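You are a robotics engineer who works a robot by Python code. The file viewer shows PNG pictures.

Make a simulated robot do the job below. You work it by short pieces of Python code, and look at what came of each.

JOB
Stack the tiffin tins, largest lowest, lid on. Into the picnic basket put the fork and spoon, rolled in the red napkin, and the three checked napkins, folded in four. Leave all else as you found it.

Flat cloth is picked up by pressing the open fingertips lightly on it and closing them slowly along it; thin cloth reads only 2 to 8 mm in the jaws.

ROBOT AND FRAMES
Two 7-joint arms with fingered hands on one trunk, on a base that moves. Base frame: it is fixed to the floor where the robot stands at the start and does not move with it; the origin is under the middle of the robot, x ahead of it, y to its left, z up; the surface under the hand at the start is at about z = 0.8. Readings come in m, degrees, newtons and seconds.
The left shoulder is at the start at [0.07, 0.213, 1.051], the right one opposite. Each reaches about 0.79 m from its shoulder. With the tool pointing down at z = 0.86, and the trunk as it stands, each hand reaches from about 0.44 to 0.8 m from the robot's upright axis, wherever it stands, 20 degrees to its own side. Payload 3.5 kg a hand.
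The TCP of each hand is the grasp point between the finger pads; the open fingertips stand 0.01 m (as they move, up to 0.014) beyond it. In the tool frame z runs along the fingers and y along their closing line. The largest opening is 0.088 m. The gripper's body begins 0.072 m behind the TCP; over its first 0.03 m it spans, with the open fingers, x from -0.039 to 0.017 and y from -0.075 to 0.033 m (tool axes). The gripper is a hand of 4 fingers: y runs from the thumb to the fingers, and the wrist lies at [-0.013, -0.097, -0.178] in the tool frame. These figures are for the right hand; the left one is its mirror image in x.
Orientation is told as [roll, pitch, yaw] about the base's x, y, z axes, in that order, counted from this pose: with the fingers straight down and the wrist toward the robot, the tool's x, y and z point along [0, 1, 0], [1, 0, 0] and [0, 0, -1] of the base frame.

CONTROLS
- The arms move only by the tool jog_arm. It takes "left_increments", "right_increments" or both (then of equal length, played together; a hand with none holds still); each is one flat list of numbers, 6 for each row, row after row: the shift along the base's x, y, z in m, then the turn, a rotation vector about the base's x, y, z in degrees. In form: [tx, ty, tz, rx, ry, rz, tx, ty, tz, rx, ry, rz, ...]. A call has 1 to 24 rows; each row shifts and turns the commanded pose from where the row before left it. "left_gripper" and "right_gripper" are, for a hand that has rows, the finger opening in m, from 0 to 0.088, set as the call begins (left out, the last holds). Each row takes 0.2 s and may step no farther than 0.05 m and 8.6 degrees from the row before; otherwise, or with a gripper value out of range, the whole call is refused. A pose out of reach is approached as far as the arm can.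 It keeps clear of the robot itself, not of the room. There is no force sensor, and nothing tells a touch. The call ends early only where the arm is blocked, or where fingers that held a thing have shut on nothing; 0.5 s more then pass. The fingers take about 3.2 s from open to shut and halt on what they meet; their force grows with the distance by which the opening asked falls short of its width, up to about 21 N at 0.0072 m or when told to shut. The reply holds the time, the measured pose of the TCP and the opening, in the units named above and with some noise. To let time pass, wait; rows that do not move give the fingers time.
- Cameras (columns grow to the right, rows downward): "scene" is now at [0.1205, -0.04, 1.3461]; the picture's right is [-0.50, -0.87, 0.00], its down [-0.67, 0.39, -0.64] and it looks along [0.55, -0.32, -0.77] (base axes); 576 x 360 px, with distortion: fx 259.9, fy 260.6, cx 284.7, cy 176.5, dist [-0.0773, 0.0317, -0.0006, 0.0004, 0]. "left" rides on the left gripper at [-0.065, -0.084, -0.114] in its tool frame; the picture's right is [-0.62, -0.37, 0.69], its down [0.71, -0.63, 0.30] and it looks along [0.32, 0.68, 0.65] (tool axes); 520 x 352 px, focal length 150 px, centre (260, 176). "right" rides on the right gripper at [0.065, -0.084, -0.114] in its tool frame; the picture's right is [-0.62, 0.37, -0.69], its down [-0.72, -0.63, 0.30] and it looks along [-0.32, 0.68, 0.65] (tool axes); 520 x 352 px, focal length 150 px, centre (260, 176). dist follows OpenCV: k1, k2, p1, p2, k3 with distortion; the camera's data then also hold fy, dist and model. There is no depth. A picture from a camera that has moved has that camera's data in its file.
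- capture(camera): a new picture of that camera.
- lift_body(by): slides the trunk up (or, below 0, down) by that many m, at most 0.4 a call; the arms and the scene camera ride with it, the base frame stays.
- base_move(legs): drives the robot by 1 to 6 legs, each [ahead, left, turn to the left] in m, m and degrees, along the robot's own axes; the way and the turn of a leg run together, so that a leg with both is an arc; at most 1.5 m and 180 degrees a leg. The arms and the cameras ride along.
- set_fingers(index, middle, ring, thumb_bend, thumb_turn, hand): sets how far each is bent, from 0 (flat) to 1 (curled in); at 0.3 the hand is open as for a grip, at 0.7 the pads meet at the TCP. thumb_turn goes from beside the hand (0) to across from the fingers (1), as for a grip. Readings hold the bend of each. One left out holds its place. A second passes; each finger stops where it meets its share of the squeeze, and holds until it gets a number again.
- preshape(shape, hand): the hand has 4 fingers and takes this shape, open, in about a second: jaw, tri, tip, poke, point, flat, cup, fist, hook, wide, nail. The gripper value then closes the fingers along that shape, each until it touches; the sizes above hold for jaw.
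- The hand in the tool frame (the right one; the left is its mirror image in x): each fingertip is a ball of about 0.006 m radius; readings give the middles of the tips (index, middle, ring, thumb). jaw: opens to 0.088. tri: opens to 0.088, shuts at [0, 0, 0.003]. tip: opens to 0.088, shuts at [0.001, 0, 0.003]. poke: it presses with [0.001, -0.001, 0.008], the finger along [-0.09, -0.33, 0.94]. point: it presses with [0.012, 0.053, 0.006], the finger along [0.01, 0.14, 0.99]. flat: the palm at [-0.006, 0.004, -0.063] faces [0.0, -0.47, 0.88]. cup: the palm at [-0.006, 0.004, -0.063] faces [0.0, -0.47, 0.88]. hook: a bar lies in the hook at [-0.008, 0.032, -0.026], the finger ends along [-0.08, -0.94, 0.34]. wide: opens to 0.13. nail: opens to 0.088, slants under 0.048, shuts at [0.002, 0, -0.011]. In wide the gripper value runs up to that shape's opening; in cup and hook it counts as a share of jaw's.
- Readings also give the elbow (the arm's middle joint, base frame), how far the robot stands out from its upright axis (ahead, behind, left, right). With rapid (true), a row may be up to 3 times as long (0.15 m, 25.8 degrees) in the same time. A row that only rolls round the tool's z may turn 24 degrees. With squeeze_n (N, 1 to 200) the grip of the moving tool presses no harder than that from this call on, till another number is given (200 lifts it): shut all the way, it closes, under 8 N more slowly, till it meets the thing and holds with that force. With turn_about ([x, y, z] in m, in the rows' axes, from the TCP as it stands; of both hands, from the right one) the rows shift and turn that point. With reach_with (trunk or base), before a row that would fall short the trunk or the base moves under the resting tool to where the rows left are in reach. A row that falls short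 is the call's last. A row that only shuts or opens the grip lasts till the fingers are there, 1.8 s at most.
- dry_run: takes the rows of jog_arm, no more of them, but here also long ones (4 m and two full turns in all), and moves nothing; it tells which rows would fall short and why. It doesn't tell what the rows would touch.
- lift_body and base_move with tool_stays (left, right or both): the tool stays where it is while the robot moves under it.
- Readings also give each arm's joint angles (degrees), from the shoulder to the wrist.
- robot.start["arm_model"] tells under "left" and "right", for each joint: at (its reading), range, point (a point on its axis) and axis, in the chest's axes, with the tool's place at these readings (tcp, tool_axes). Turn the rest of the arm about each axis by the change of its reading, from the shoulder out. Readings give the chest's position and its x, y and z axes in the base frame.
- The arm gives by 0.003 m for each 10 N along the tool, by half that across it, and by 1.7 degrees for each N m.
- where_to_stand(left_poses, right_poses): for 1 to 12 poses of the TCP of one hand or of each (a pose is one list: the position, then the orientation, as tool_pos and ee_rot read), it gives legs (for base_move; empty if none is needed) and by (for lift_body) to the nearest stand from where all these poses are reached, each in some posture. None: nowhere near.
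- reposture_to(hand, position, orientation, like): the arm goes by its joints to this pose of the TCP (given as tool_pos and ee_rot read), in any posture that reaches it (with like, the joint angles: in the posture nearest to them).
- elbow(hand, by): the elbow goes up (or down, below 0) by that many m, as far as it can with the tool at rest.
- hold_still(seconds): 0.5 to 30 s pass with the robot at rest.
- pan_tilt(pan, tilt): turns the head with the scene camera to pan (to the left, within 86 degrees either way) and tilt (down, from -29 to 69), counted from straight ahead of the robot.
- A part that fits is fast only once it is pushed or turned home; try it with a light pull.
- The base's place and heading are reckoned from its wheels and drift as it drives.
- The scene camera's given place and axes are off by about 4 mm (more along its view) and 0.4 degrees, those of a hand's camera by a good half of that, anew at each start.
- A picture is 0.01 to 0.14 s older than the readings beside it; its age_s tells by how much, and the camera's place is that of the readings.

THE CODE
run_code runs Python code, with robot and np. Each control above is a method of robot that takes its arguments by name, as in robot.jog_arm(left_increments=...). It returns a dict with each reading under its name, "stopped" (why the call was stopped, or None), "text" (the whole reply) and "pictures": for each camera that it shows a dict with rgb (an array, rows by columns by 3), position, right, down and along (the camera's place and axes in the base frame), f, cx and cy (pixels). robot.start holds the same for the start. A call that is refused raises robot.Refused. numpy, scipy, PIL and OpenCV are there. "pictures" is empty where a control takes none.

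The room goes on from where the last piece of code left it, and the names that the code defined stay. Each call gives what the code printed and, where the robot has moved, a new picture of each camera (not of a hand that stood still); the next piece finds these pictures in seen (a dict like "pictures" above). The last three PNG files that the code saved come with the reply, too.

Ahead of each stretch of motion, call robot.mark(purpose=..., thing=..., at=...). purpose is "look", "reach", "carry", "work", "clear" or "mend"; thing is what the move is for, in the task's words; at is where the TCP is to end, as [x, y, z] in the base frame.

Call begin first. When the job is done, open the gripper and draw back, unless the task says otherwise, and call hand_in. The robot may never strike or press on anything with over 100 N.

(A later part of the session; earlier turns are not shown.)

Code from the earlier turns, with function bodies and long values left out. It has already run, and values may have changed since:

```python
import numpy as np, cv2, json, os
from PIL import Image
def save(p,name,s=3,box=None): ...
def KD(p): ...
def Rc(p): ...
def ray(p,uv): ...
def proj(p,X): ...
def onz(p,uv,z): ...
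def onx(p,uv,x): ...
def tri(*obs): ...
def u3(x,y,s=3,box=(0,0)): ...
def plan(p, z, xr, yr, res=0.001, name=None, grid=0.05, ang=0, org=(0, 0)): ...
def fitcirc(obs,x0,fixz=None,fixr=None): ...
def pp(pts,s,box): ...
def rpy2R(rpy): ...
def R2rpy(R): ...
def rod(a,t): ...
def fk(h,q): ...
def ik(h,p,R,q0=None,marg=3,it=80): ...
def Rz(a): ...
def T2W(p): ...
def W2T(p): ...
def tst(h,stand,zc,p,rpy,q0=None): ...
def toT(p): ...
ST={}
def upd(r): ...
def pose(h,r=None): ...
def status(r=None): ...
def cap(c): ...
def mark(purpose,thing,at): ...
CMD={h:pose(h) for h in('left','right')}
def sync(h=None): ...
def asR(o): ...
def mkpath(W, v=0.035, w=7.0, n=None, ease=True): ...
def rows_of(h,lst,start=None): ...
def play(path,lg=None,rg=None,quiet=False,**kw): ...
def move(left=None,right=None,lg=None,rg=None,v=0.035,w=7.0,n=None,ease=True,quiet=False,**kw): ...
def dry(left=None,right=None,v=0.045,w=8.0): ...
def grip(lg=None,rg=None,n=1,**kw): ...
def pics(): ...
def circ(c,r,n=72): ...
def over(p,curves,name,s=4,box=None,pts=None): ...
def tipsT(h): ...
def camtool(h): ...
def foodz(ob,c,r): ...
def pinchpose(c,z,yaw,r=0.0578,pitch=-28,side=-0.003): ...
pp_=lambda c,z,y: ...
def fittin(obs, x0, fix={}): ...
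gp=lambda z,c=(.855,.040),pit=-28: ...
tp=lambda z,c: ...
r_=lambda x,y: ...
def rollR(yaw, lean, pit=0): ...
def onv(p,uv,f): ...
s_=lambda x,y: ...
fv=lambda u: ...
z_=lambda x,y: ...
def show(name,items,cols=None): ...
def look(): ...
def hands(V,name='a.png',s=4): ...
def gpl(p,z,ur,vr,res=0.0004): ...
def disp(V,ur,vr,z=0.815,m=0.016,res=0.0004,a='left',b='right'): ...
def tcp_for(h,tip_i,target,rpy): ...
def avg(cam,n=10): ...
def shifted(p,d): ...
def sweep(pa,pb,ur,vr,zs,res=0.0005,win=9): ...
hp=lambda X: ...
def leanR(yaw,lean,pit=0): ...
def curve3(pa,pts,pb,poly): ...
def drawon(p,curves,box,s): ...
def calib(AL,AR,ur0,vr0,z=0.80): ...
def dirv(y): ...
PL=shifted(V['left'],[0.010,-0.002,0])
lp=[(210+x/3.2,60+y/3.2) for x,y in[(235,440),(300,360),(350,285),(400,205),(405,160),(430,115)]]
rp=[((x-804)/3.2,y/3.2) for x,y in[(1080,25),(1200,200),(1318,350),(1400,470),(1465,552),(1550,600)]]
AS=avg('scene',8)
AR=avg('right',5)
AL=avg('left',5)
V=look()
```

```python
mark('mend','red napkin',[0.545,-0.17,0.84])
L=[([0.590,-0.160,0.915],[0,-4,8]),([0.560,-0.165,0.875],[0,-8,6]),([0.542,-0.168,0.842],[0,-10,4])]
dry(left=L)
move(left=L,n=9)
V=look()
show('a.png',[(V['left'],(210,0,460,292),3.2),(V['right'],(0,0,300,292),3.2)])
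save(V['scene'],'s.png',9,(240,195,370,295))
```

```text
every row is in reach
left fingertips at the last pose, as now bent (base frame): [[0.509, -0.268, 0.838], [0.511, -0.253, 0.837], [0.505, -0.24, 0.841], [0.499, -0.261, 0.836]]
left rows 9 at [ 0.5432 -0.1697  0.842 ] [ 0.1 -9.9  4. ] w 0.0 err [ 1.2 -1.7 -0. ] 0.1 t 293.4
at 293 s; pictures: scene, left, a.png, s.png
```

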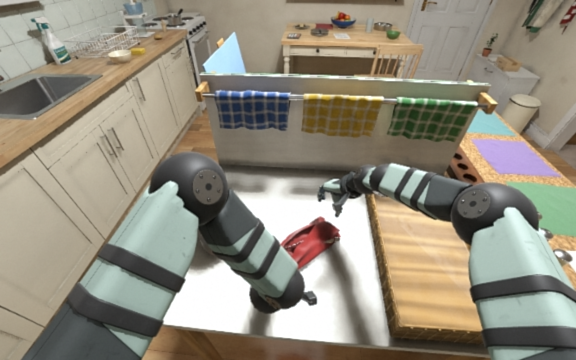

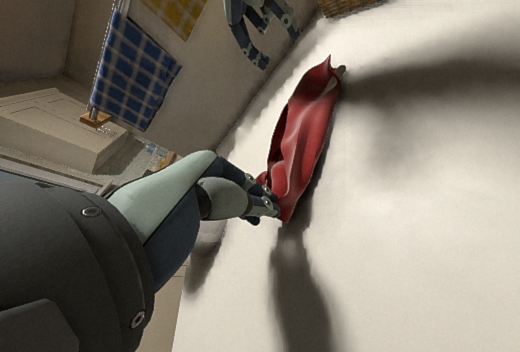

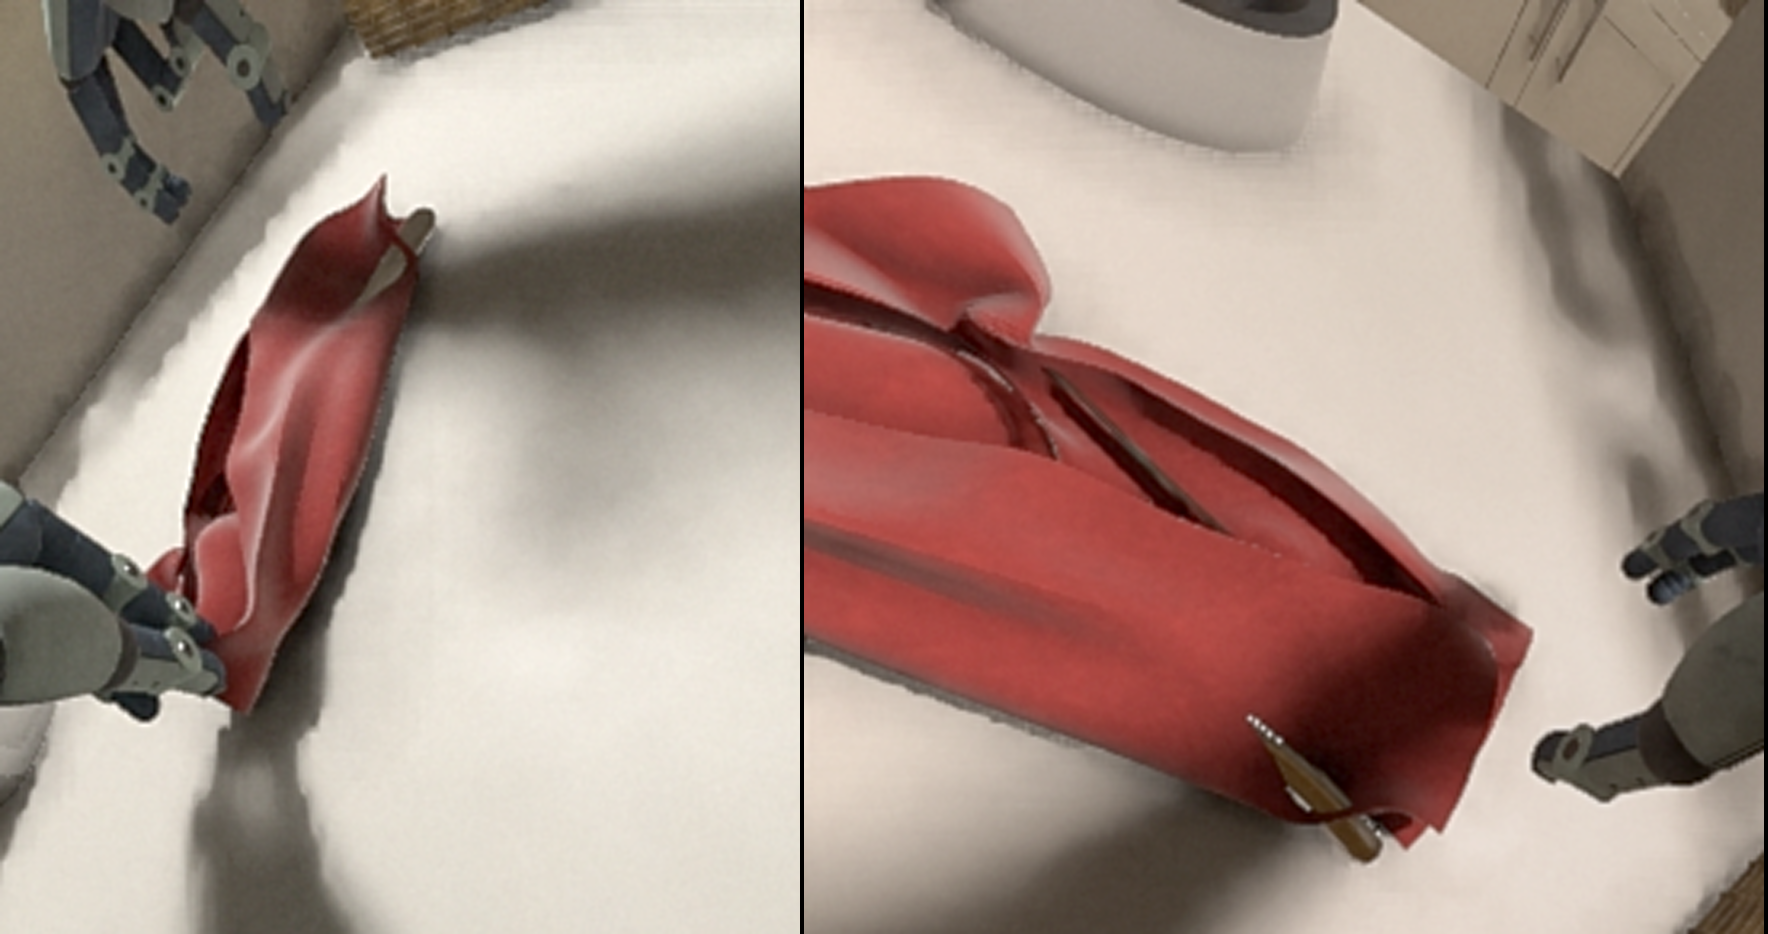

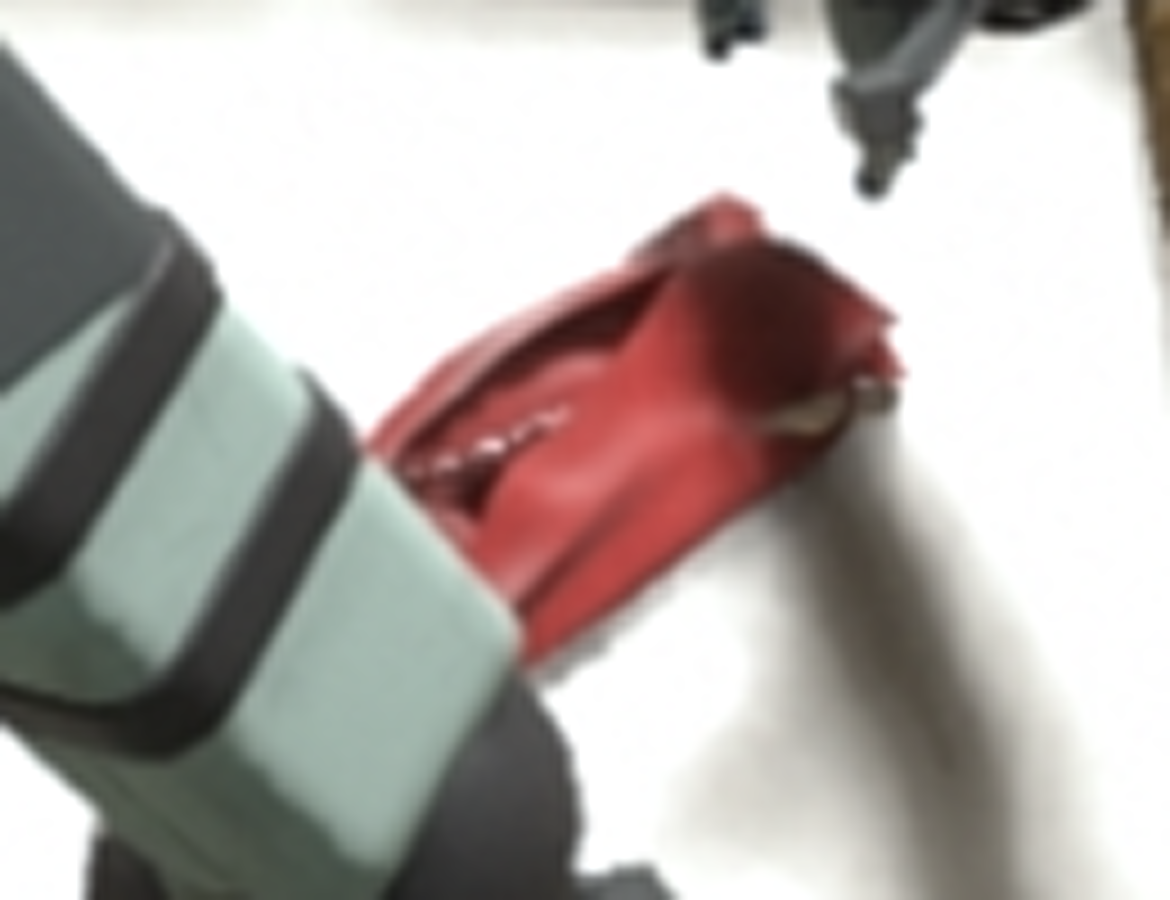

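```python
AR=avg('right',6);AS=avg('scene',6);AL=avg('left',4)
g=lambda im:(255*(im/255).clip(0,1)**0.75).astype('u1')
a=g(plan(AR,0.815,(0.52,0.78),(-0.38,-0.08),0.00033,None,0.02))
b=g(plan(AS,0.815,(0.52,0.78),(-0.38,-0.08),0.00033,None,0.02))
Image.fromarray(np.hstack([a,b])).save('p1.png')
AR['rgb']=g(AR['rgb']);save(AR,'r.png',8,(0,40,170,200))
```

```text
at 293 s; pictures: p1.png, r.png
```

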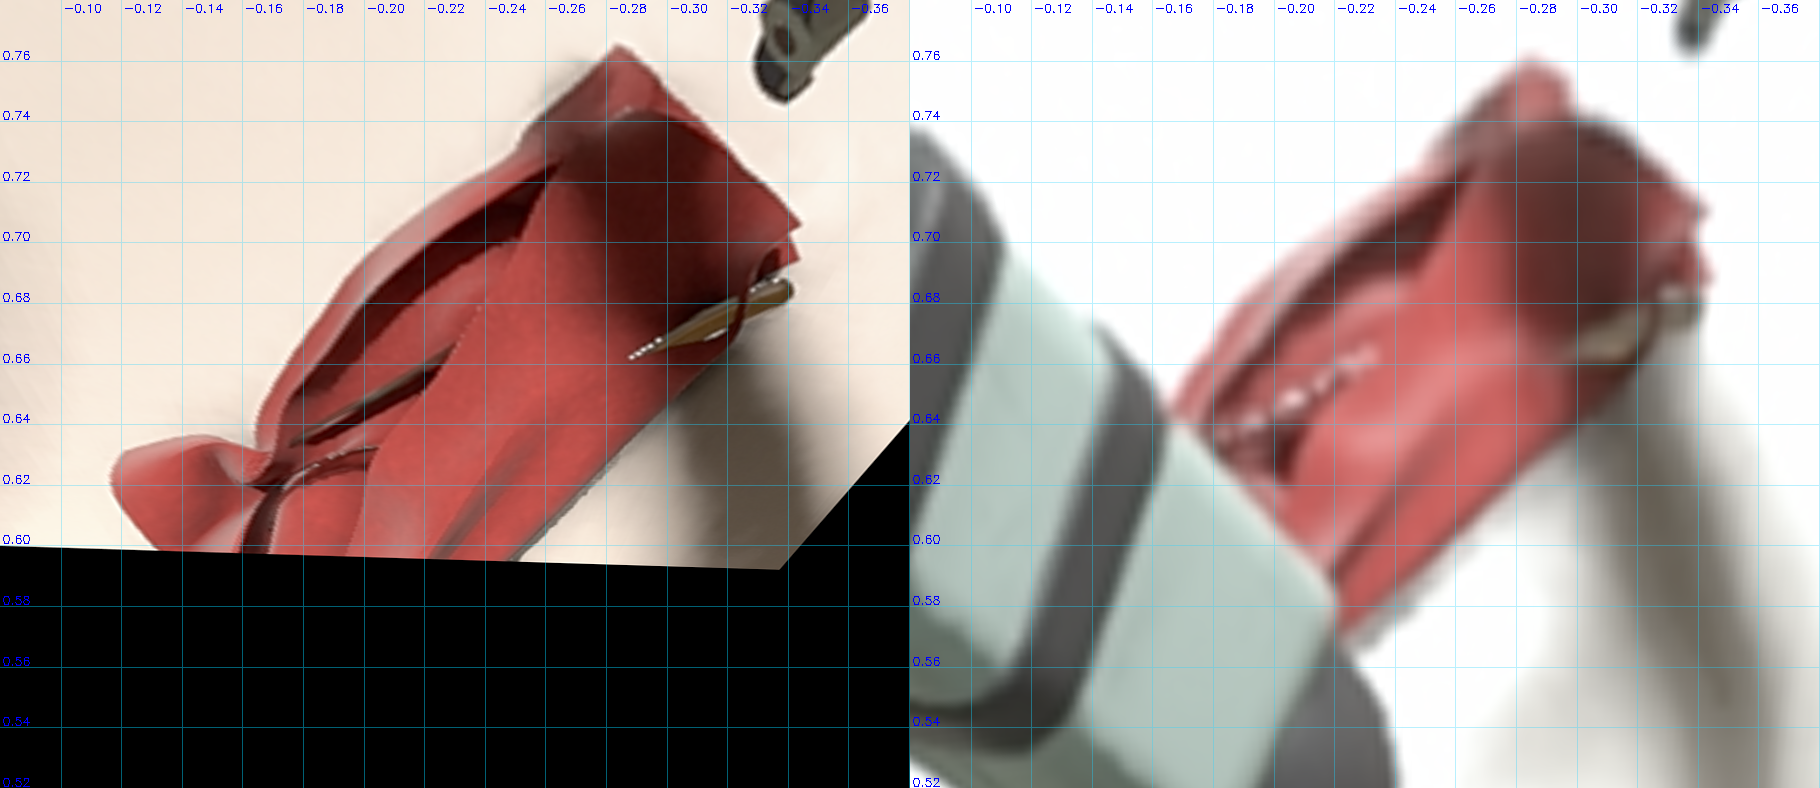

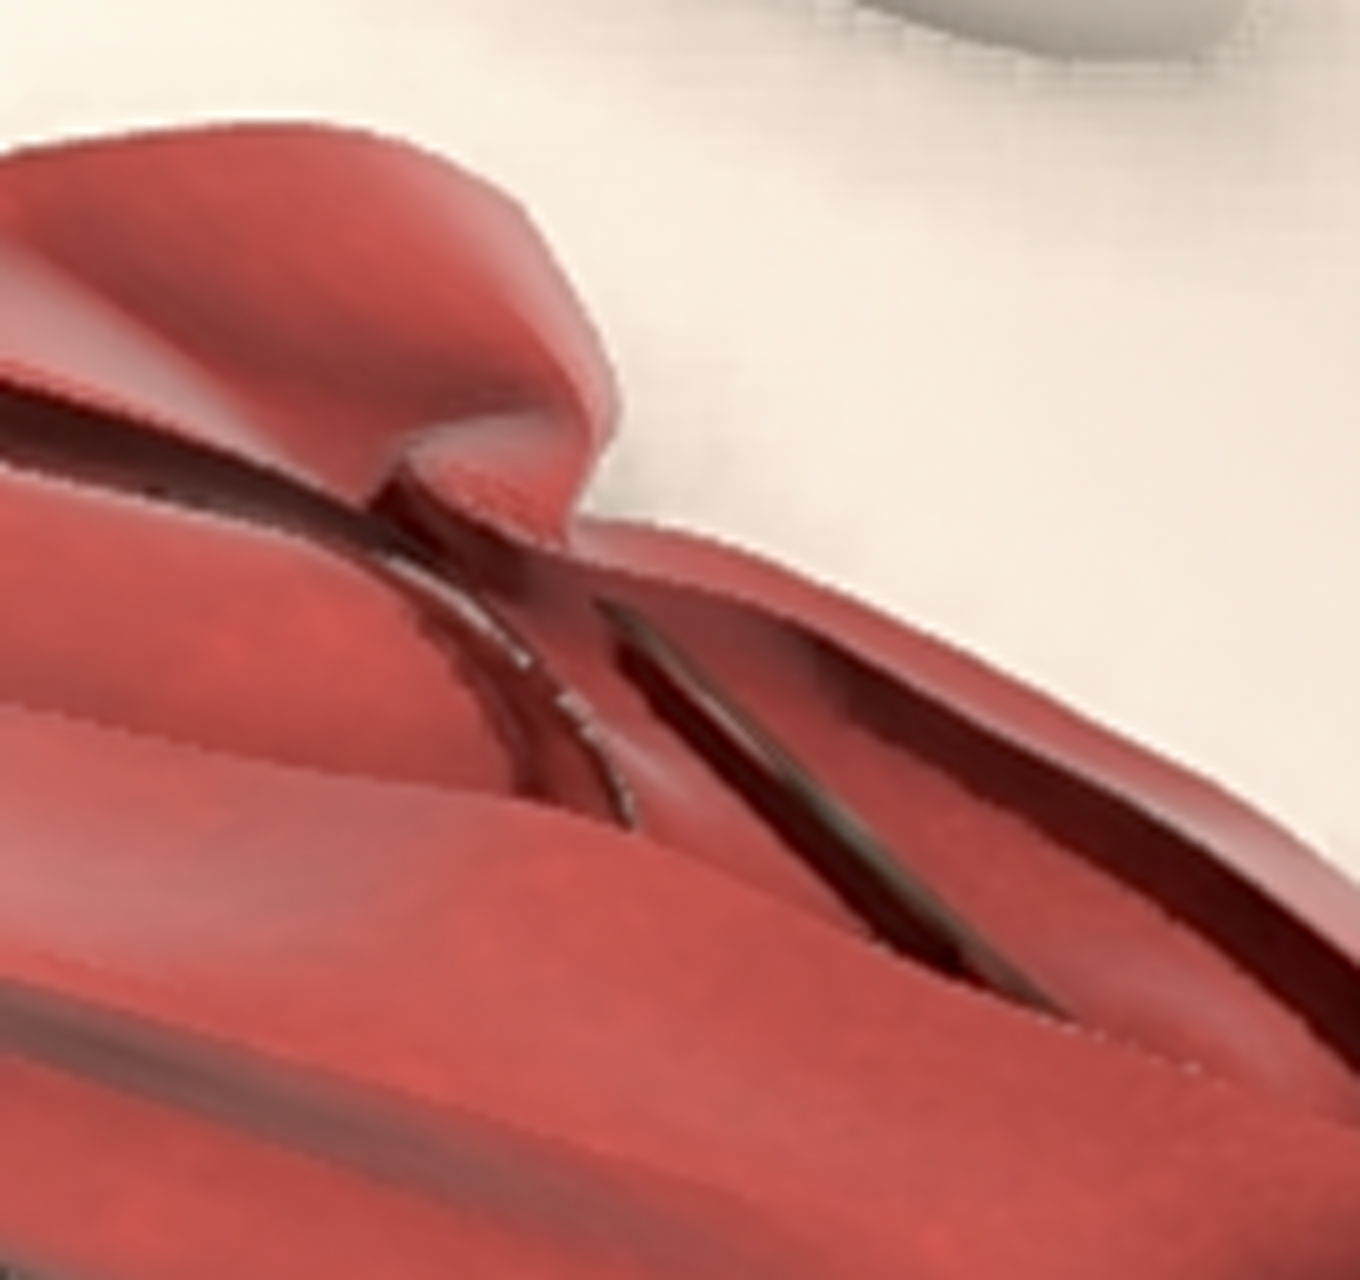

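```python
PL=shifted(AL,[0.010,-0.002,0]);PL['rgb']=g(AL['rgb'])
show('a.png',[(PL,(305,45,355,105),14),(AR,(125,212,205,280),12)])
print(tri((PL,(344.5,65.6)),(AR,(178,269))))
print(tri((PL,(322,93)),(AR,(140,224))))
print(tri((AS,(339.5,239.5)),(AR,(178,269))))
```

```text
(array([ 0.6884, -0.3445,  0.8024]), [0.0009, 0.0009])
(array([ 0.6618, -0.2919,  0.8169]), [0.0033, 0.0033])
(array([ 0.6902, -0.3467,  0.7935]), [0.0005, 0.0005])
at 293 s; pictures: a.png
```

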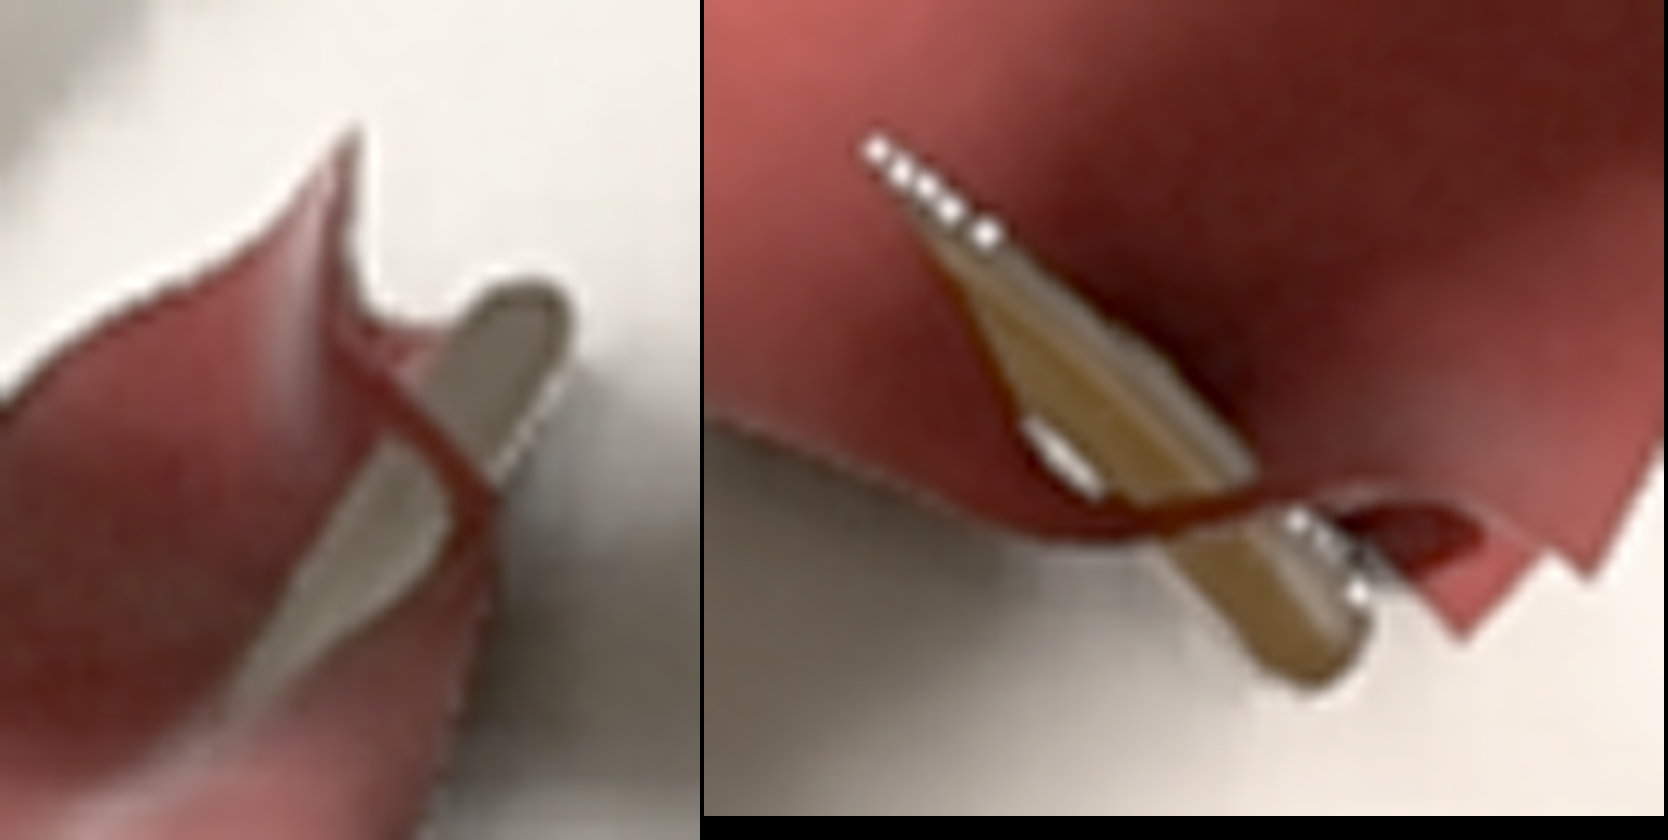

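```python
import time
status()
```

```text
t 293.4 stopped None base [ 0.0771 -0.2227] 0.0 zc 1.1691
  left [ 0.5432 -0.1697  0.842 ] [ 0.1 -9.9  4. ] w 0.0 jaw q [112.2, -10.6, 37.6, 115.8, 58.7, 39.9, 39.8] elb [ 0.42 -0.08  1.26]
  right [ 0.7442 -0.3045  0.8854] [ 2.2 -0.1 35.1] w 0.0605 tri q [104.3, 9.2, 33.1, 59.9, 8.6, -18.0, -47.8] elb [ 0.44 -0.47  1.22]
at 293 s; pictures: none, as the robot has not moved
```

```python
S=avg('scene',12);L=avg('left',12);Rr=avg('right',12)
def u1(p):
    q=dict(p);q['rgb']=p['rgb'].clip(0,255).astype('u1');return q
show('a.png',[(S,None,3)])
show('b.png',[(L,None,1.9),(Rr,None,1.9)])
im=plan(u1(S),0.81,(0.45,0.85),(-0.42,0.05),0.0005,None);Image.fromarray(g(im)).save('c.png')
```

```text
at 293 s; pictures: a.png, b.png, c.png
```

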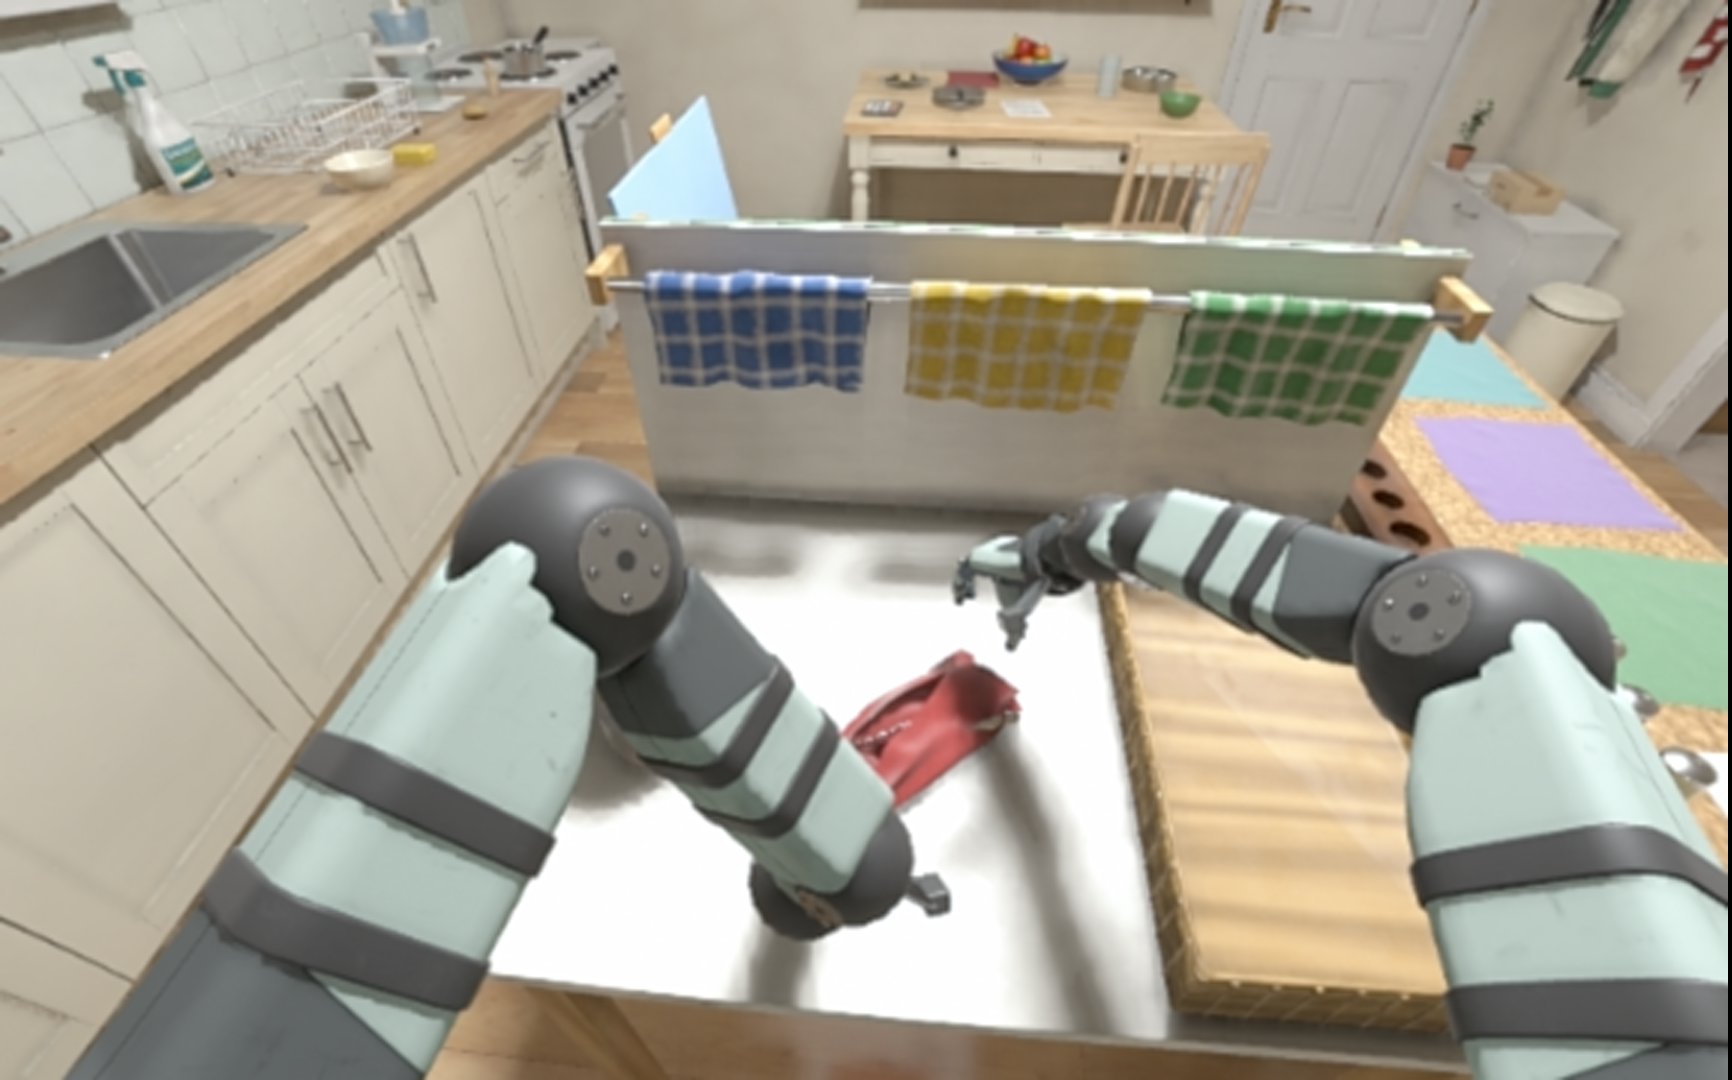

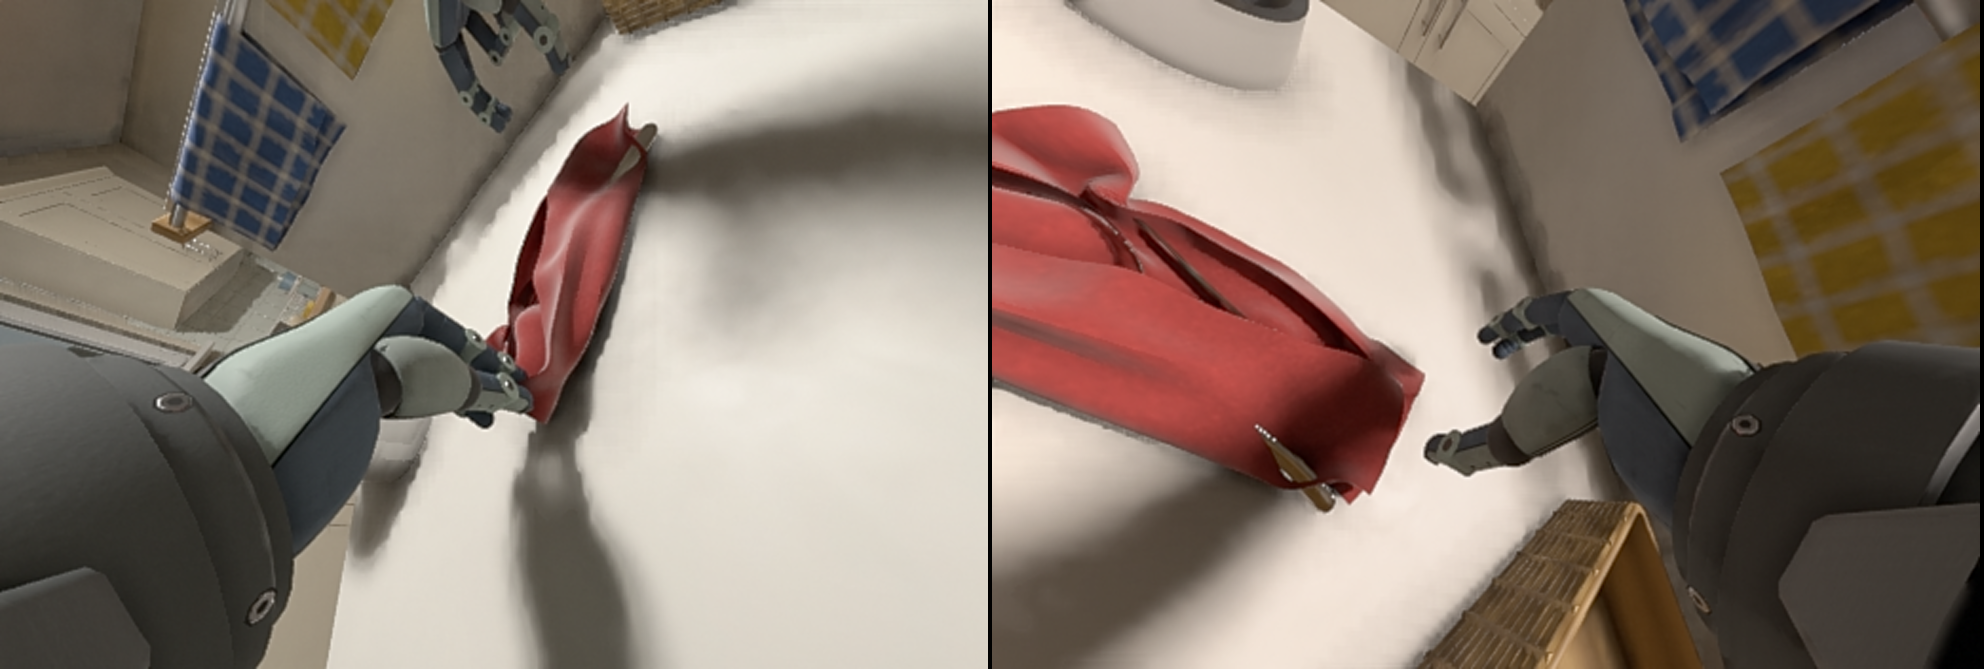

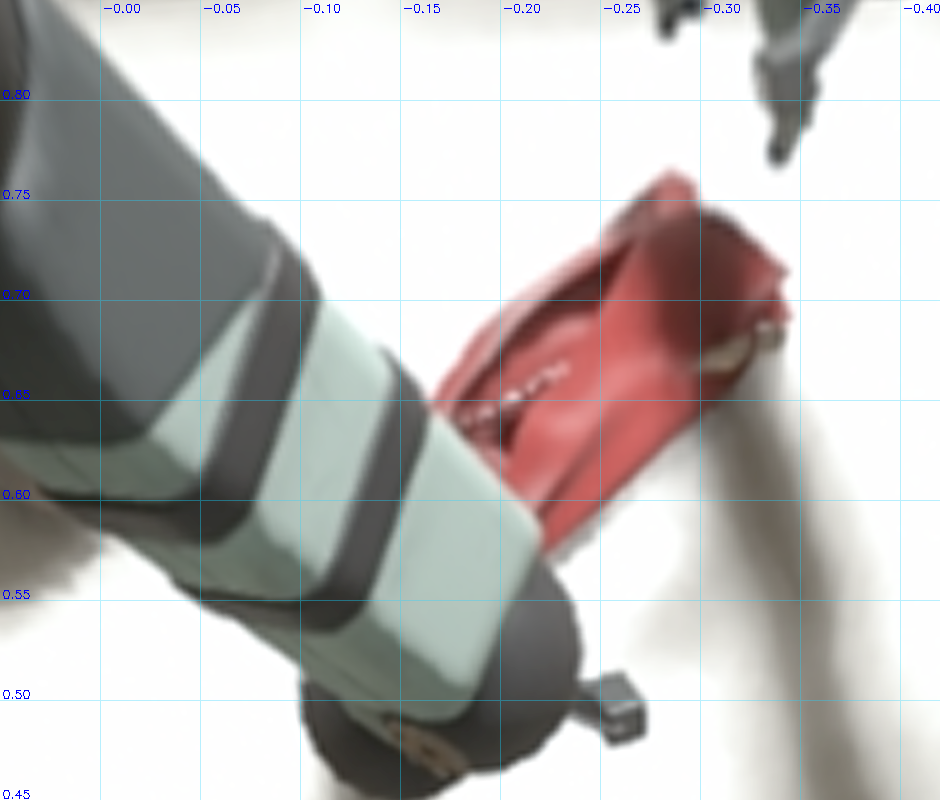

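```python
show('a.png',[(L,(290,40,370,130),10),(Rr,(120,200,220,290),10)])
im=plan(u1(Rr),0.803,(0.62,0.76),(-0.40,-0.26),0.0002,None,grid=0.01);im2=plan(u1(L),0.803,(0.61,0.75),(-0.40,-0.26),0.0002,None,grid=0.01)
Image.fromarray(np.hstack([g(im),g(im2)])).save('b.png')
print(tipsT('right'),tipsT('left'))
```

```text
[[ 0.7693 -0.2772  0.883 ]
 [ 0.7793 -0.288   0.8823]
 [ 0.7521 -0.3268  0.9306]
 [ 0.713  -0.326   0.8836]] [[ 0.5497 -0.1742  0.839 ]
 [ 0.5483 -0.1591  0.8378]
 [ 0.5395 -0.1468  0.8419]
 [ 0.5377 -0.1692  0.8367]]
at 293 s; pictures: a.png, b.png
```

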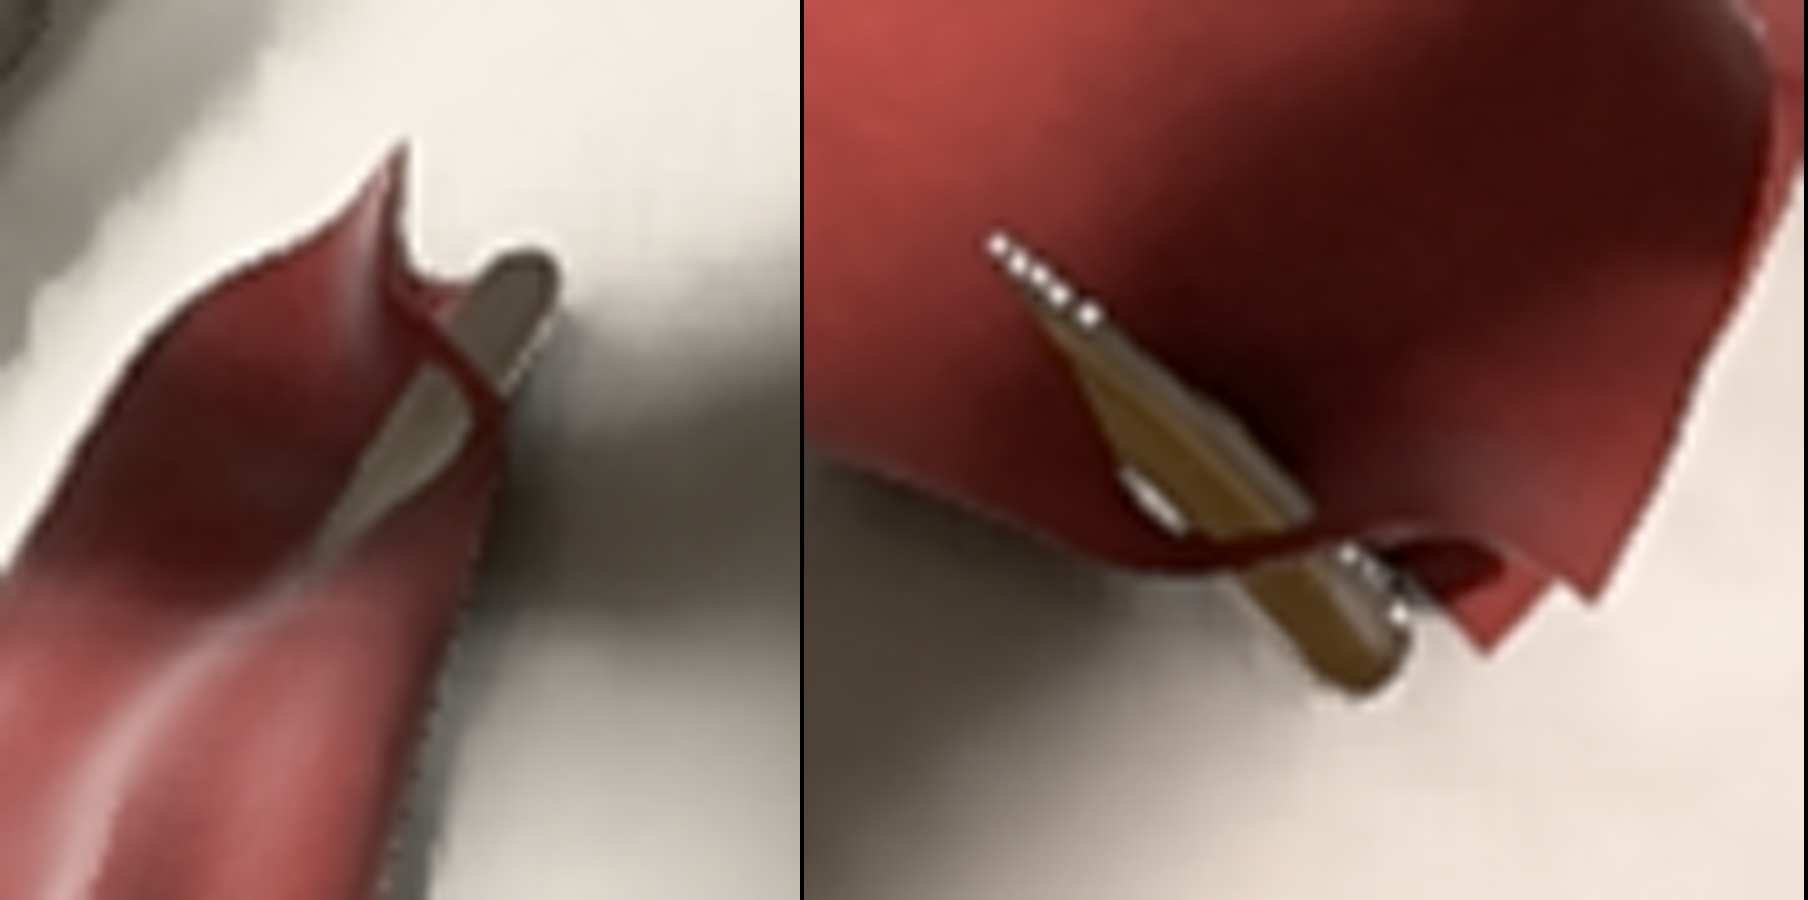

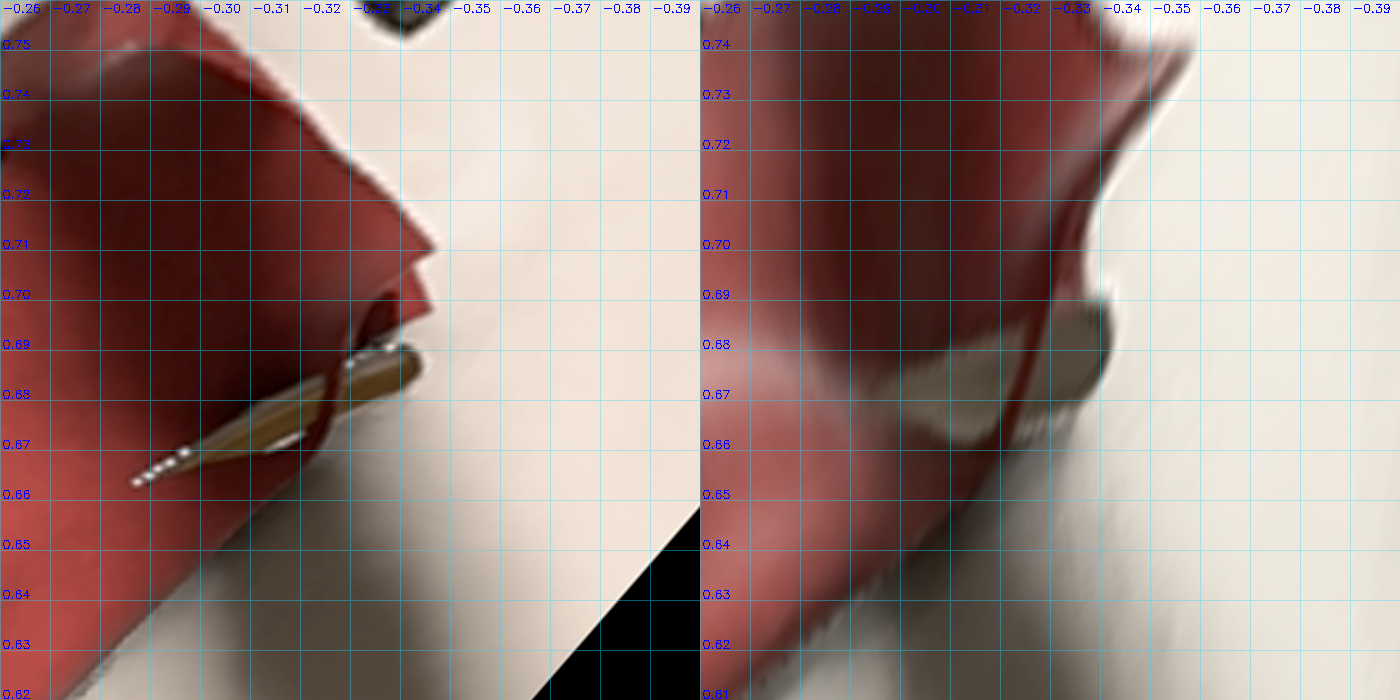

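```python
Rp=leanR(30,0,-18); print(R2rpy(Rp))
th=np.array(ST['right_fingertips'][3]);print(ST['right_fingertips'])
for pit in(-18,18):
    R_=leanR(30,0,pit);t=np.array(ST['right_fingertips'])@R_.T;print(pit,R2rpy(R_),t-t[3])
```

```text
[  0. -18.  30.]
[[0.0078, 0.0362, 0.0028], [-0.0068, 0.0382, 0.0029], [-0.021, -0.0062, -0.0461], [0.0003, -0.0379, 0.0017]]
-18 [  0. -18.  30.] [[ 0.0576  0.0419  0.0219]
 [ 0.0666  0.0302  0.0224]
 [ 0.024  -0.0108  0.0553]
 [ 0.      0.      0.    ]]
18 [ 0. 18. 30.] [[ 0.057   0.0416 -0.0239]
 [ 0.0659  0.0299 -0.0247]
 [ 0.0496  0.004   0.0357]
 [ 0.      0.      0.    ]]
at 293 s; pictures: none, as the robot has not moved
```

```python
rp=[0,-18,30]
tg=np.array([0.684,-0.337,0.826])
p=tcp_for('right',3,tg,rp);print(p)
dry(right=[(p,rp)])
mark('mend','spoon',p-[0,0,0.015])
move(right=[(p,rp)])
Rr=avg('right',8);L=avg('left',8)
print(tipsT('right'))
show('a.png',[(L,(270,20,390,140),7),(Rr,(150,160,290,280),7)])
```

```text
[ 0.7149 -0.3195  0.8393]
every row is in reach
right fingertips at the last pose, as now bent (base frame): [[0.677, -0.421, 0.848], [0.684, -0.435, 0.849], [0.635, -0.467, 0.882], [0.613, -0.453, 0.826]]
right rows 4 at [ 0.7133 -0.3197  0.8396] [  0.3 -18.   29.9] w 0.0605 err [-1.6 -0.2  0.3] 0.3 t 294.6
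[[ 0.74   -0.2954  0.8482]
 [ 0.7481 -0.308   0.848 ]
 [ 0.7065 -0.3482  0.8814]
 [ 0.6823 -0.3372  0.8263]]
at 295 s; pictures: scene, right, a.png
```

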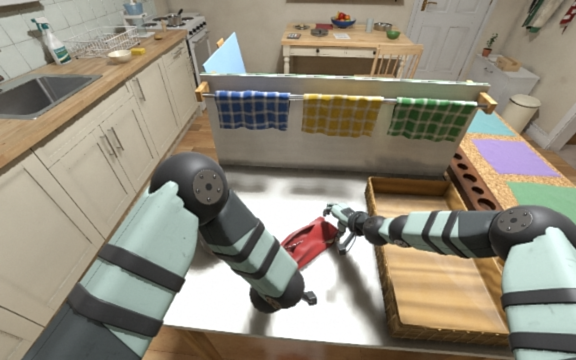

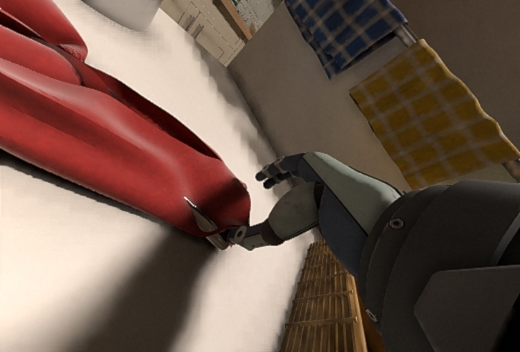

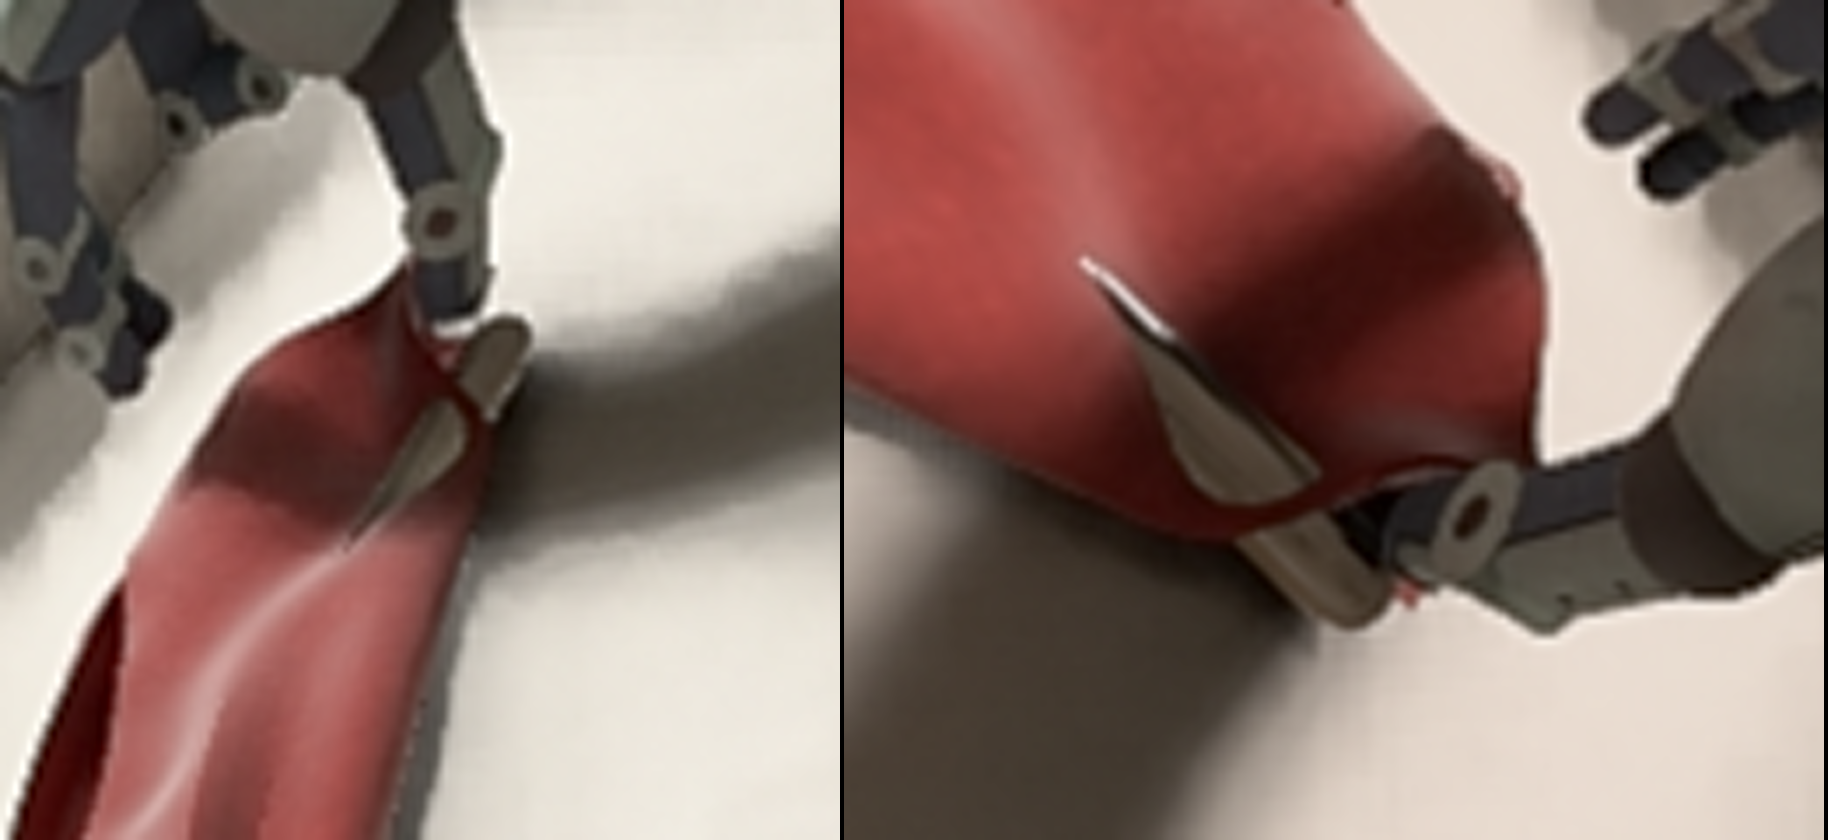

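```python
def ov(p,pts,box,s,col=(0,255,0)):
    im=cv2.resize(g(p['rgb'][box[1]:box[3],box[0]:box[2]]),None,fx=s,fy=s,interpolation=cv2.INTER_CUBIC)
    for P in pts:
        uv=np.array(proj(p,np.array(P))).ravel()
        cv2.circle(im,(int((uv[0]-box[0]+.5)*s),int((uv[1]-box[1]+.5)*s)),3,col,-1)
    return im
t=tipsT('right')[3]
pts=[[t[0],t[1],z] for z in(t[2],0.82,0.81,0.805,0.80)]
Image.fromarray(np.hstack([ov(L,[np.array(q)-[0.01,-0.002,0] for q in pts],(300,40,380,120),10),ov(Rr,pts,(180,190,260,270),10)])).save('a.png')
```

```text
at 295 s; pictures: a.png
```

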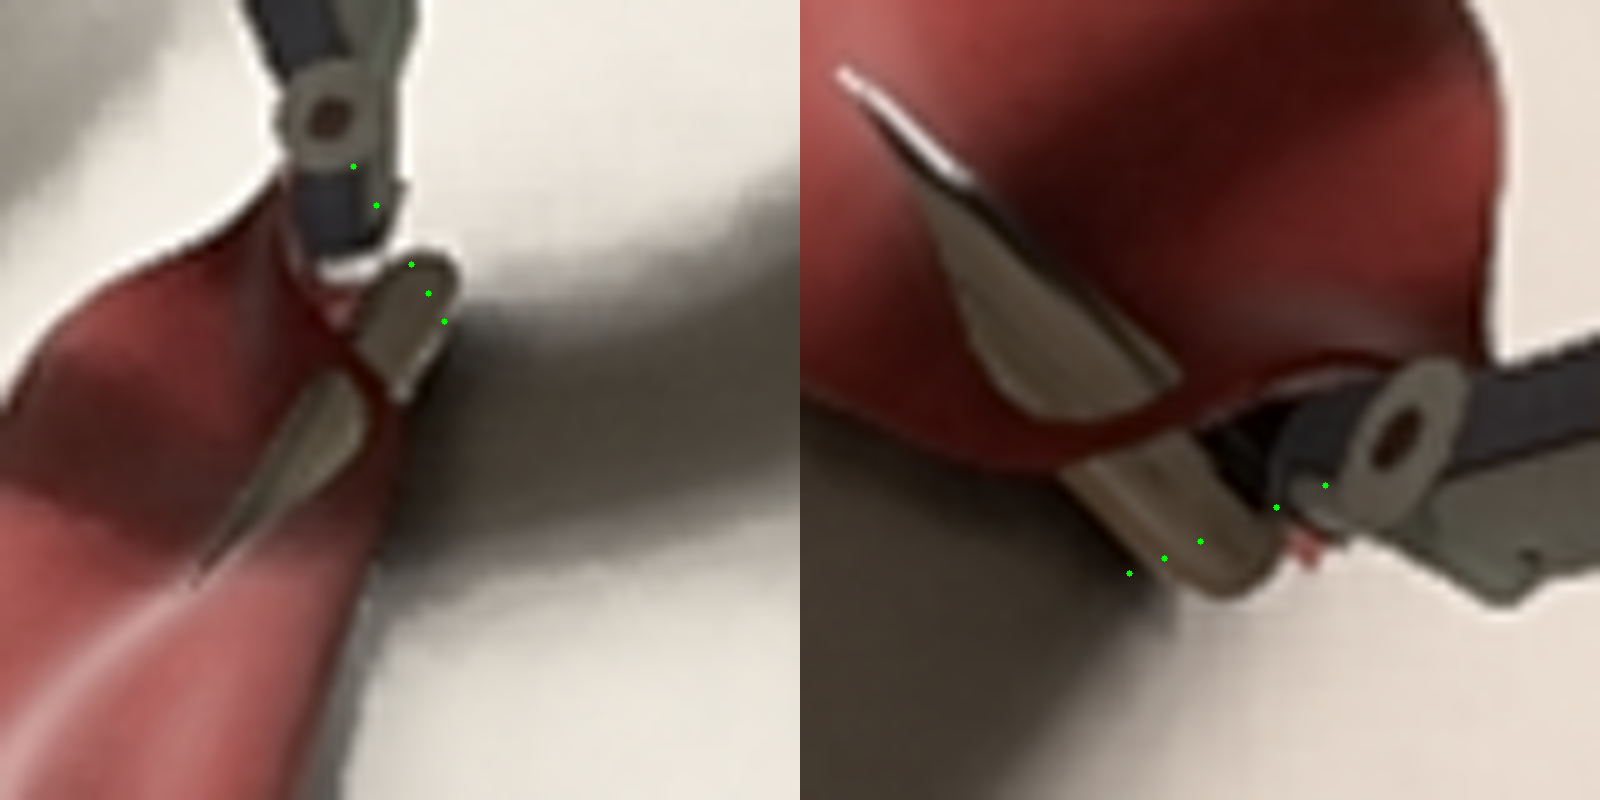

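```python
p0,R0=CMD['right']
p=p0+[0.0025,0.0003,-0.0165]
mark('mend','spoon',p)
move(right=[(p,None)],n=4)
Rr=avg('right',8);L=avg('left',8)
print(tipsT('right'), ST['right_fingertips'])
show('a.png',[(L,(270,20,390,140),7),(Rr,(150,160,290,280),7)])
```

```text
right rows 4 at [ 0.7164 -0.3184  0.8266] [  0.4 -17.8  29.9] w 0.0637 err [-1.   0.8  3.8] 34.7 t 296.0
[[ 0.724  -0.2859  0.843 ]
 [ 0.737  -0.293   0.8454]
 [ 0.7138 -0.3528  0.8642]
 [ 0.7046 -0.3451  0.8026]] [[0.0078, 0.0362, 0.0028], [-0.0072, 0.0369, 0.0031], [-0.021, -0.0062, -0.0461], [-0.0002, -0.0376, 0.0041]]
at 296 s; pictures: scene, right, a.png
```

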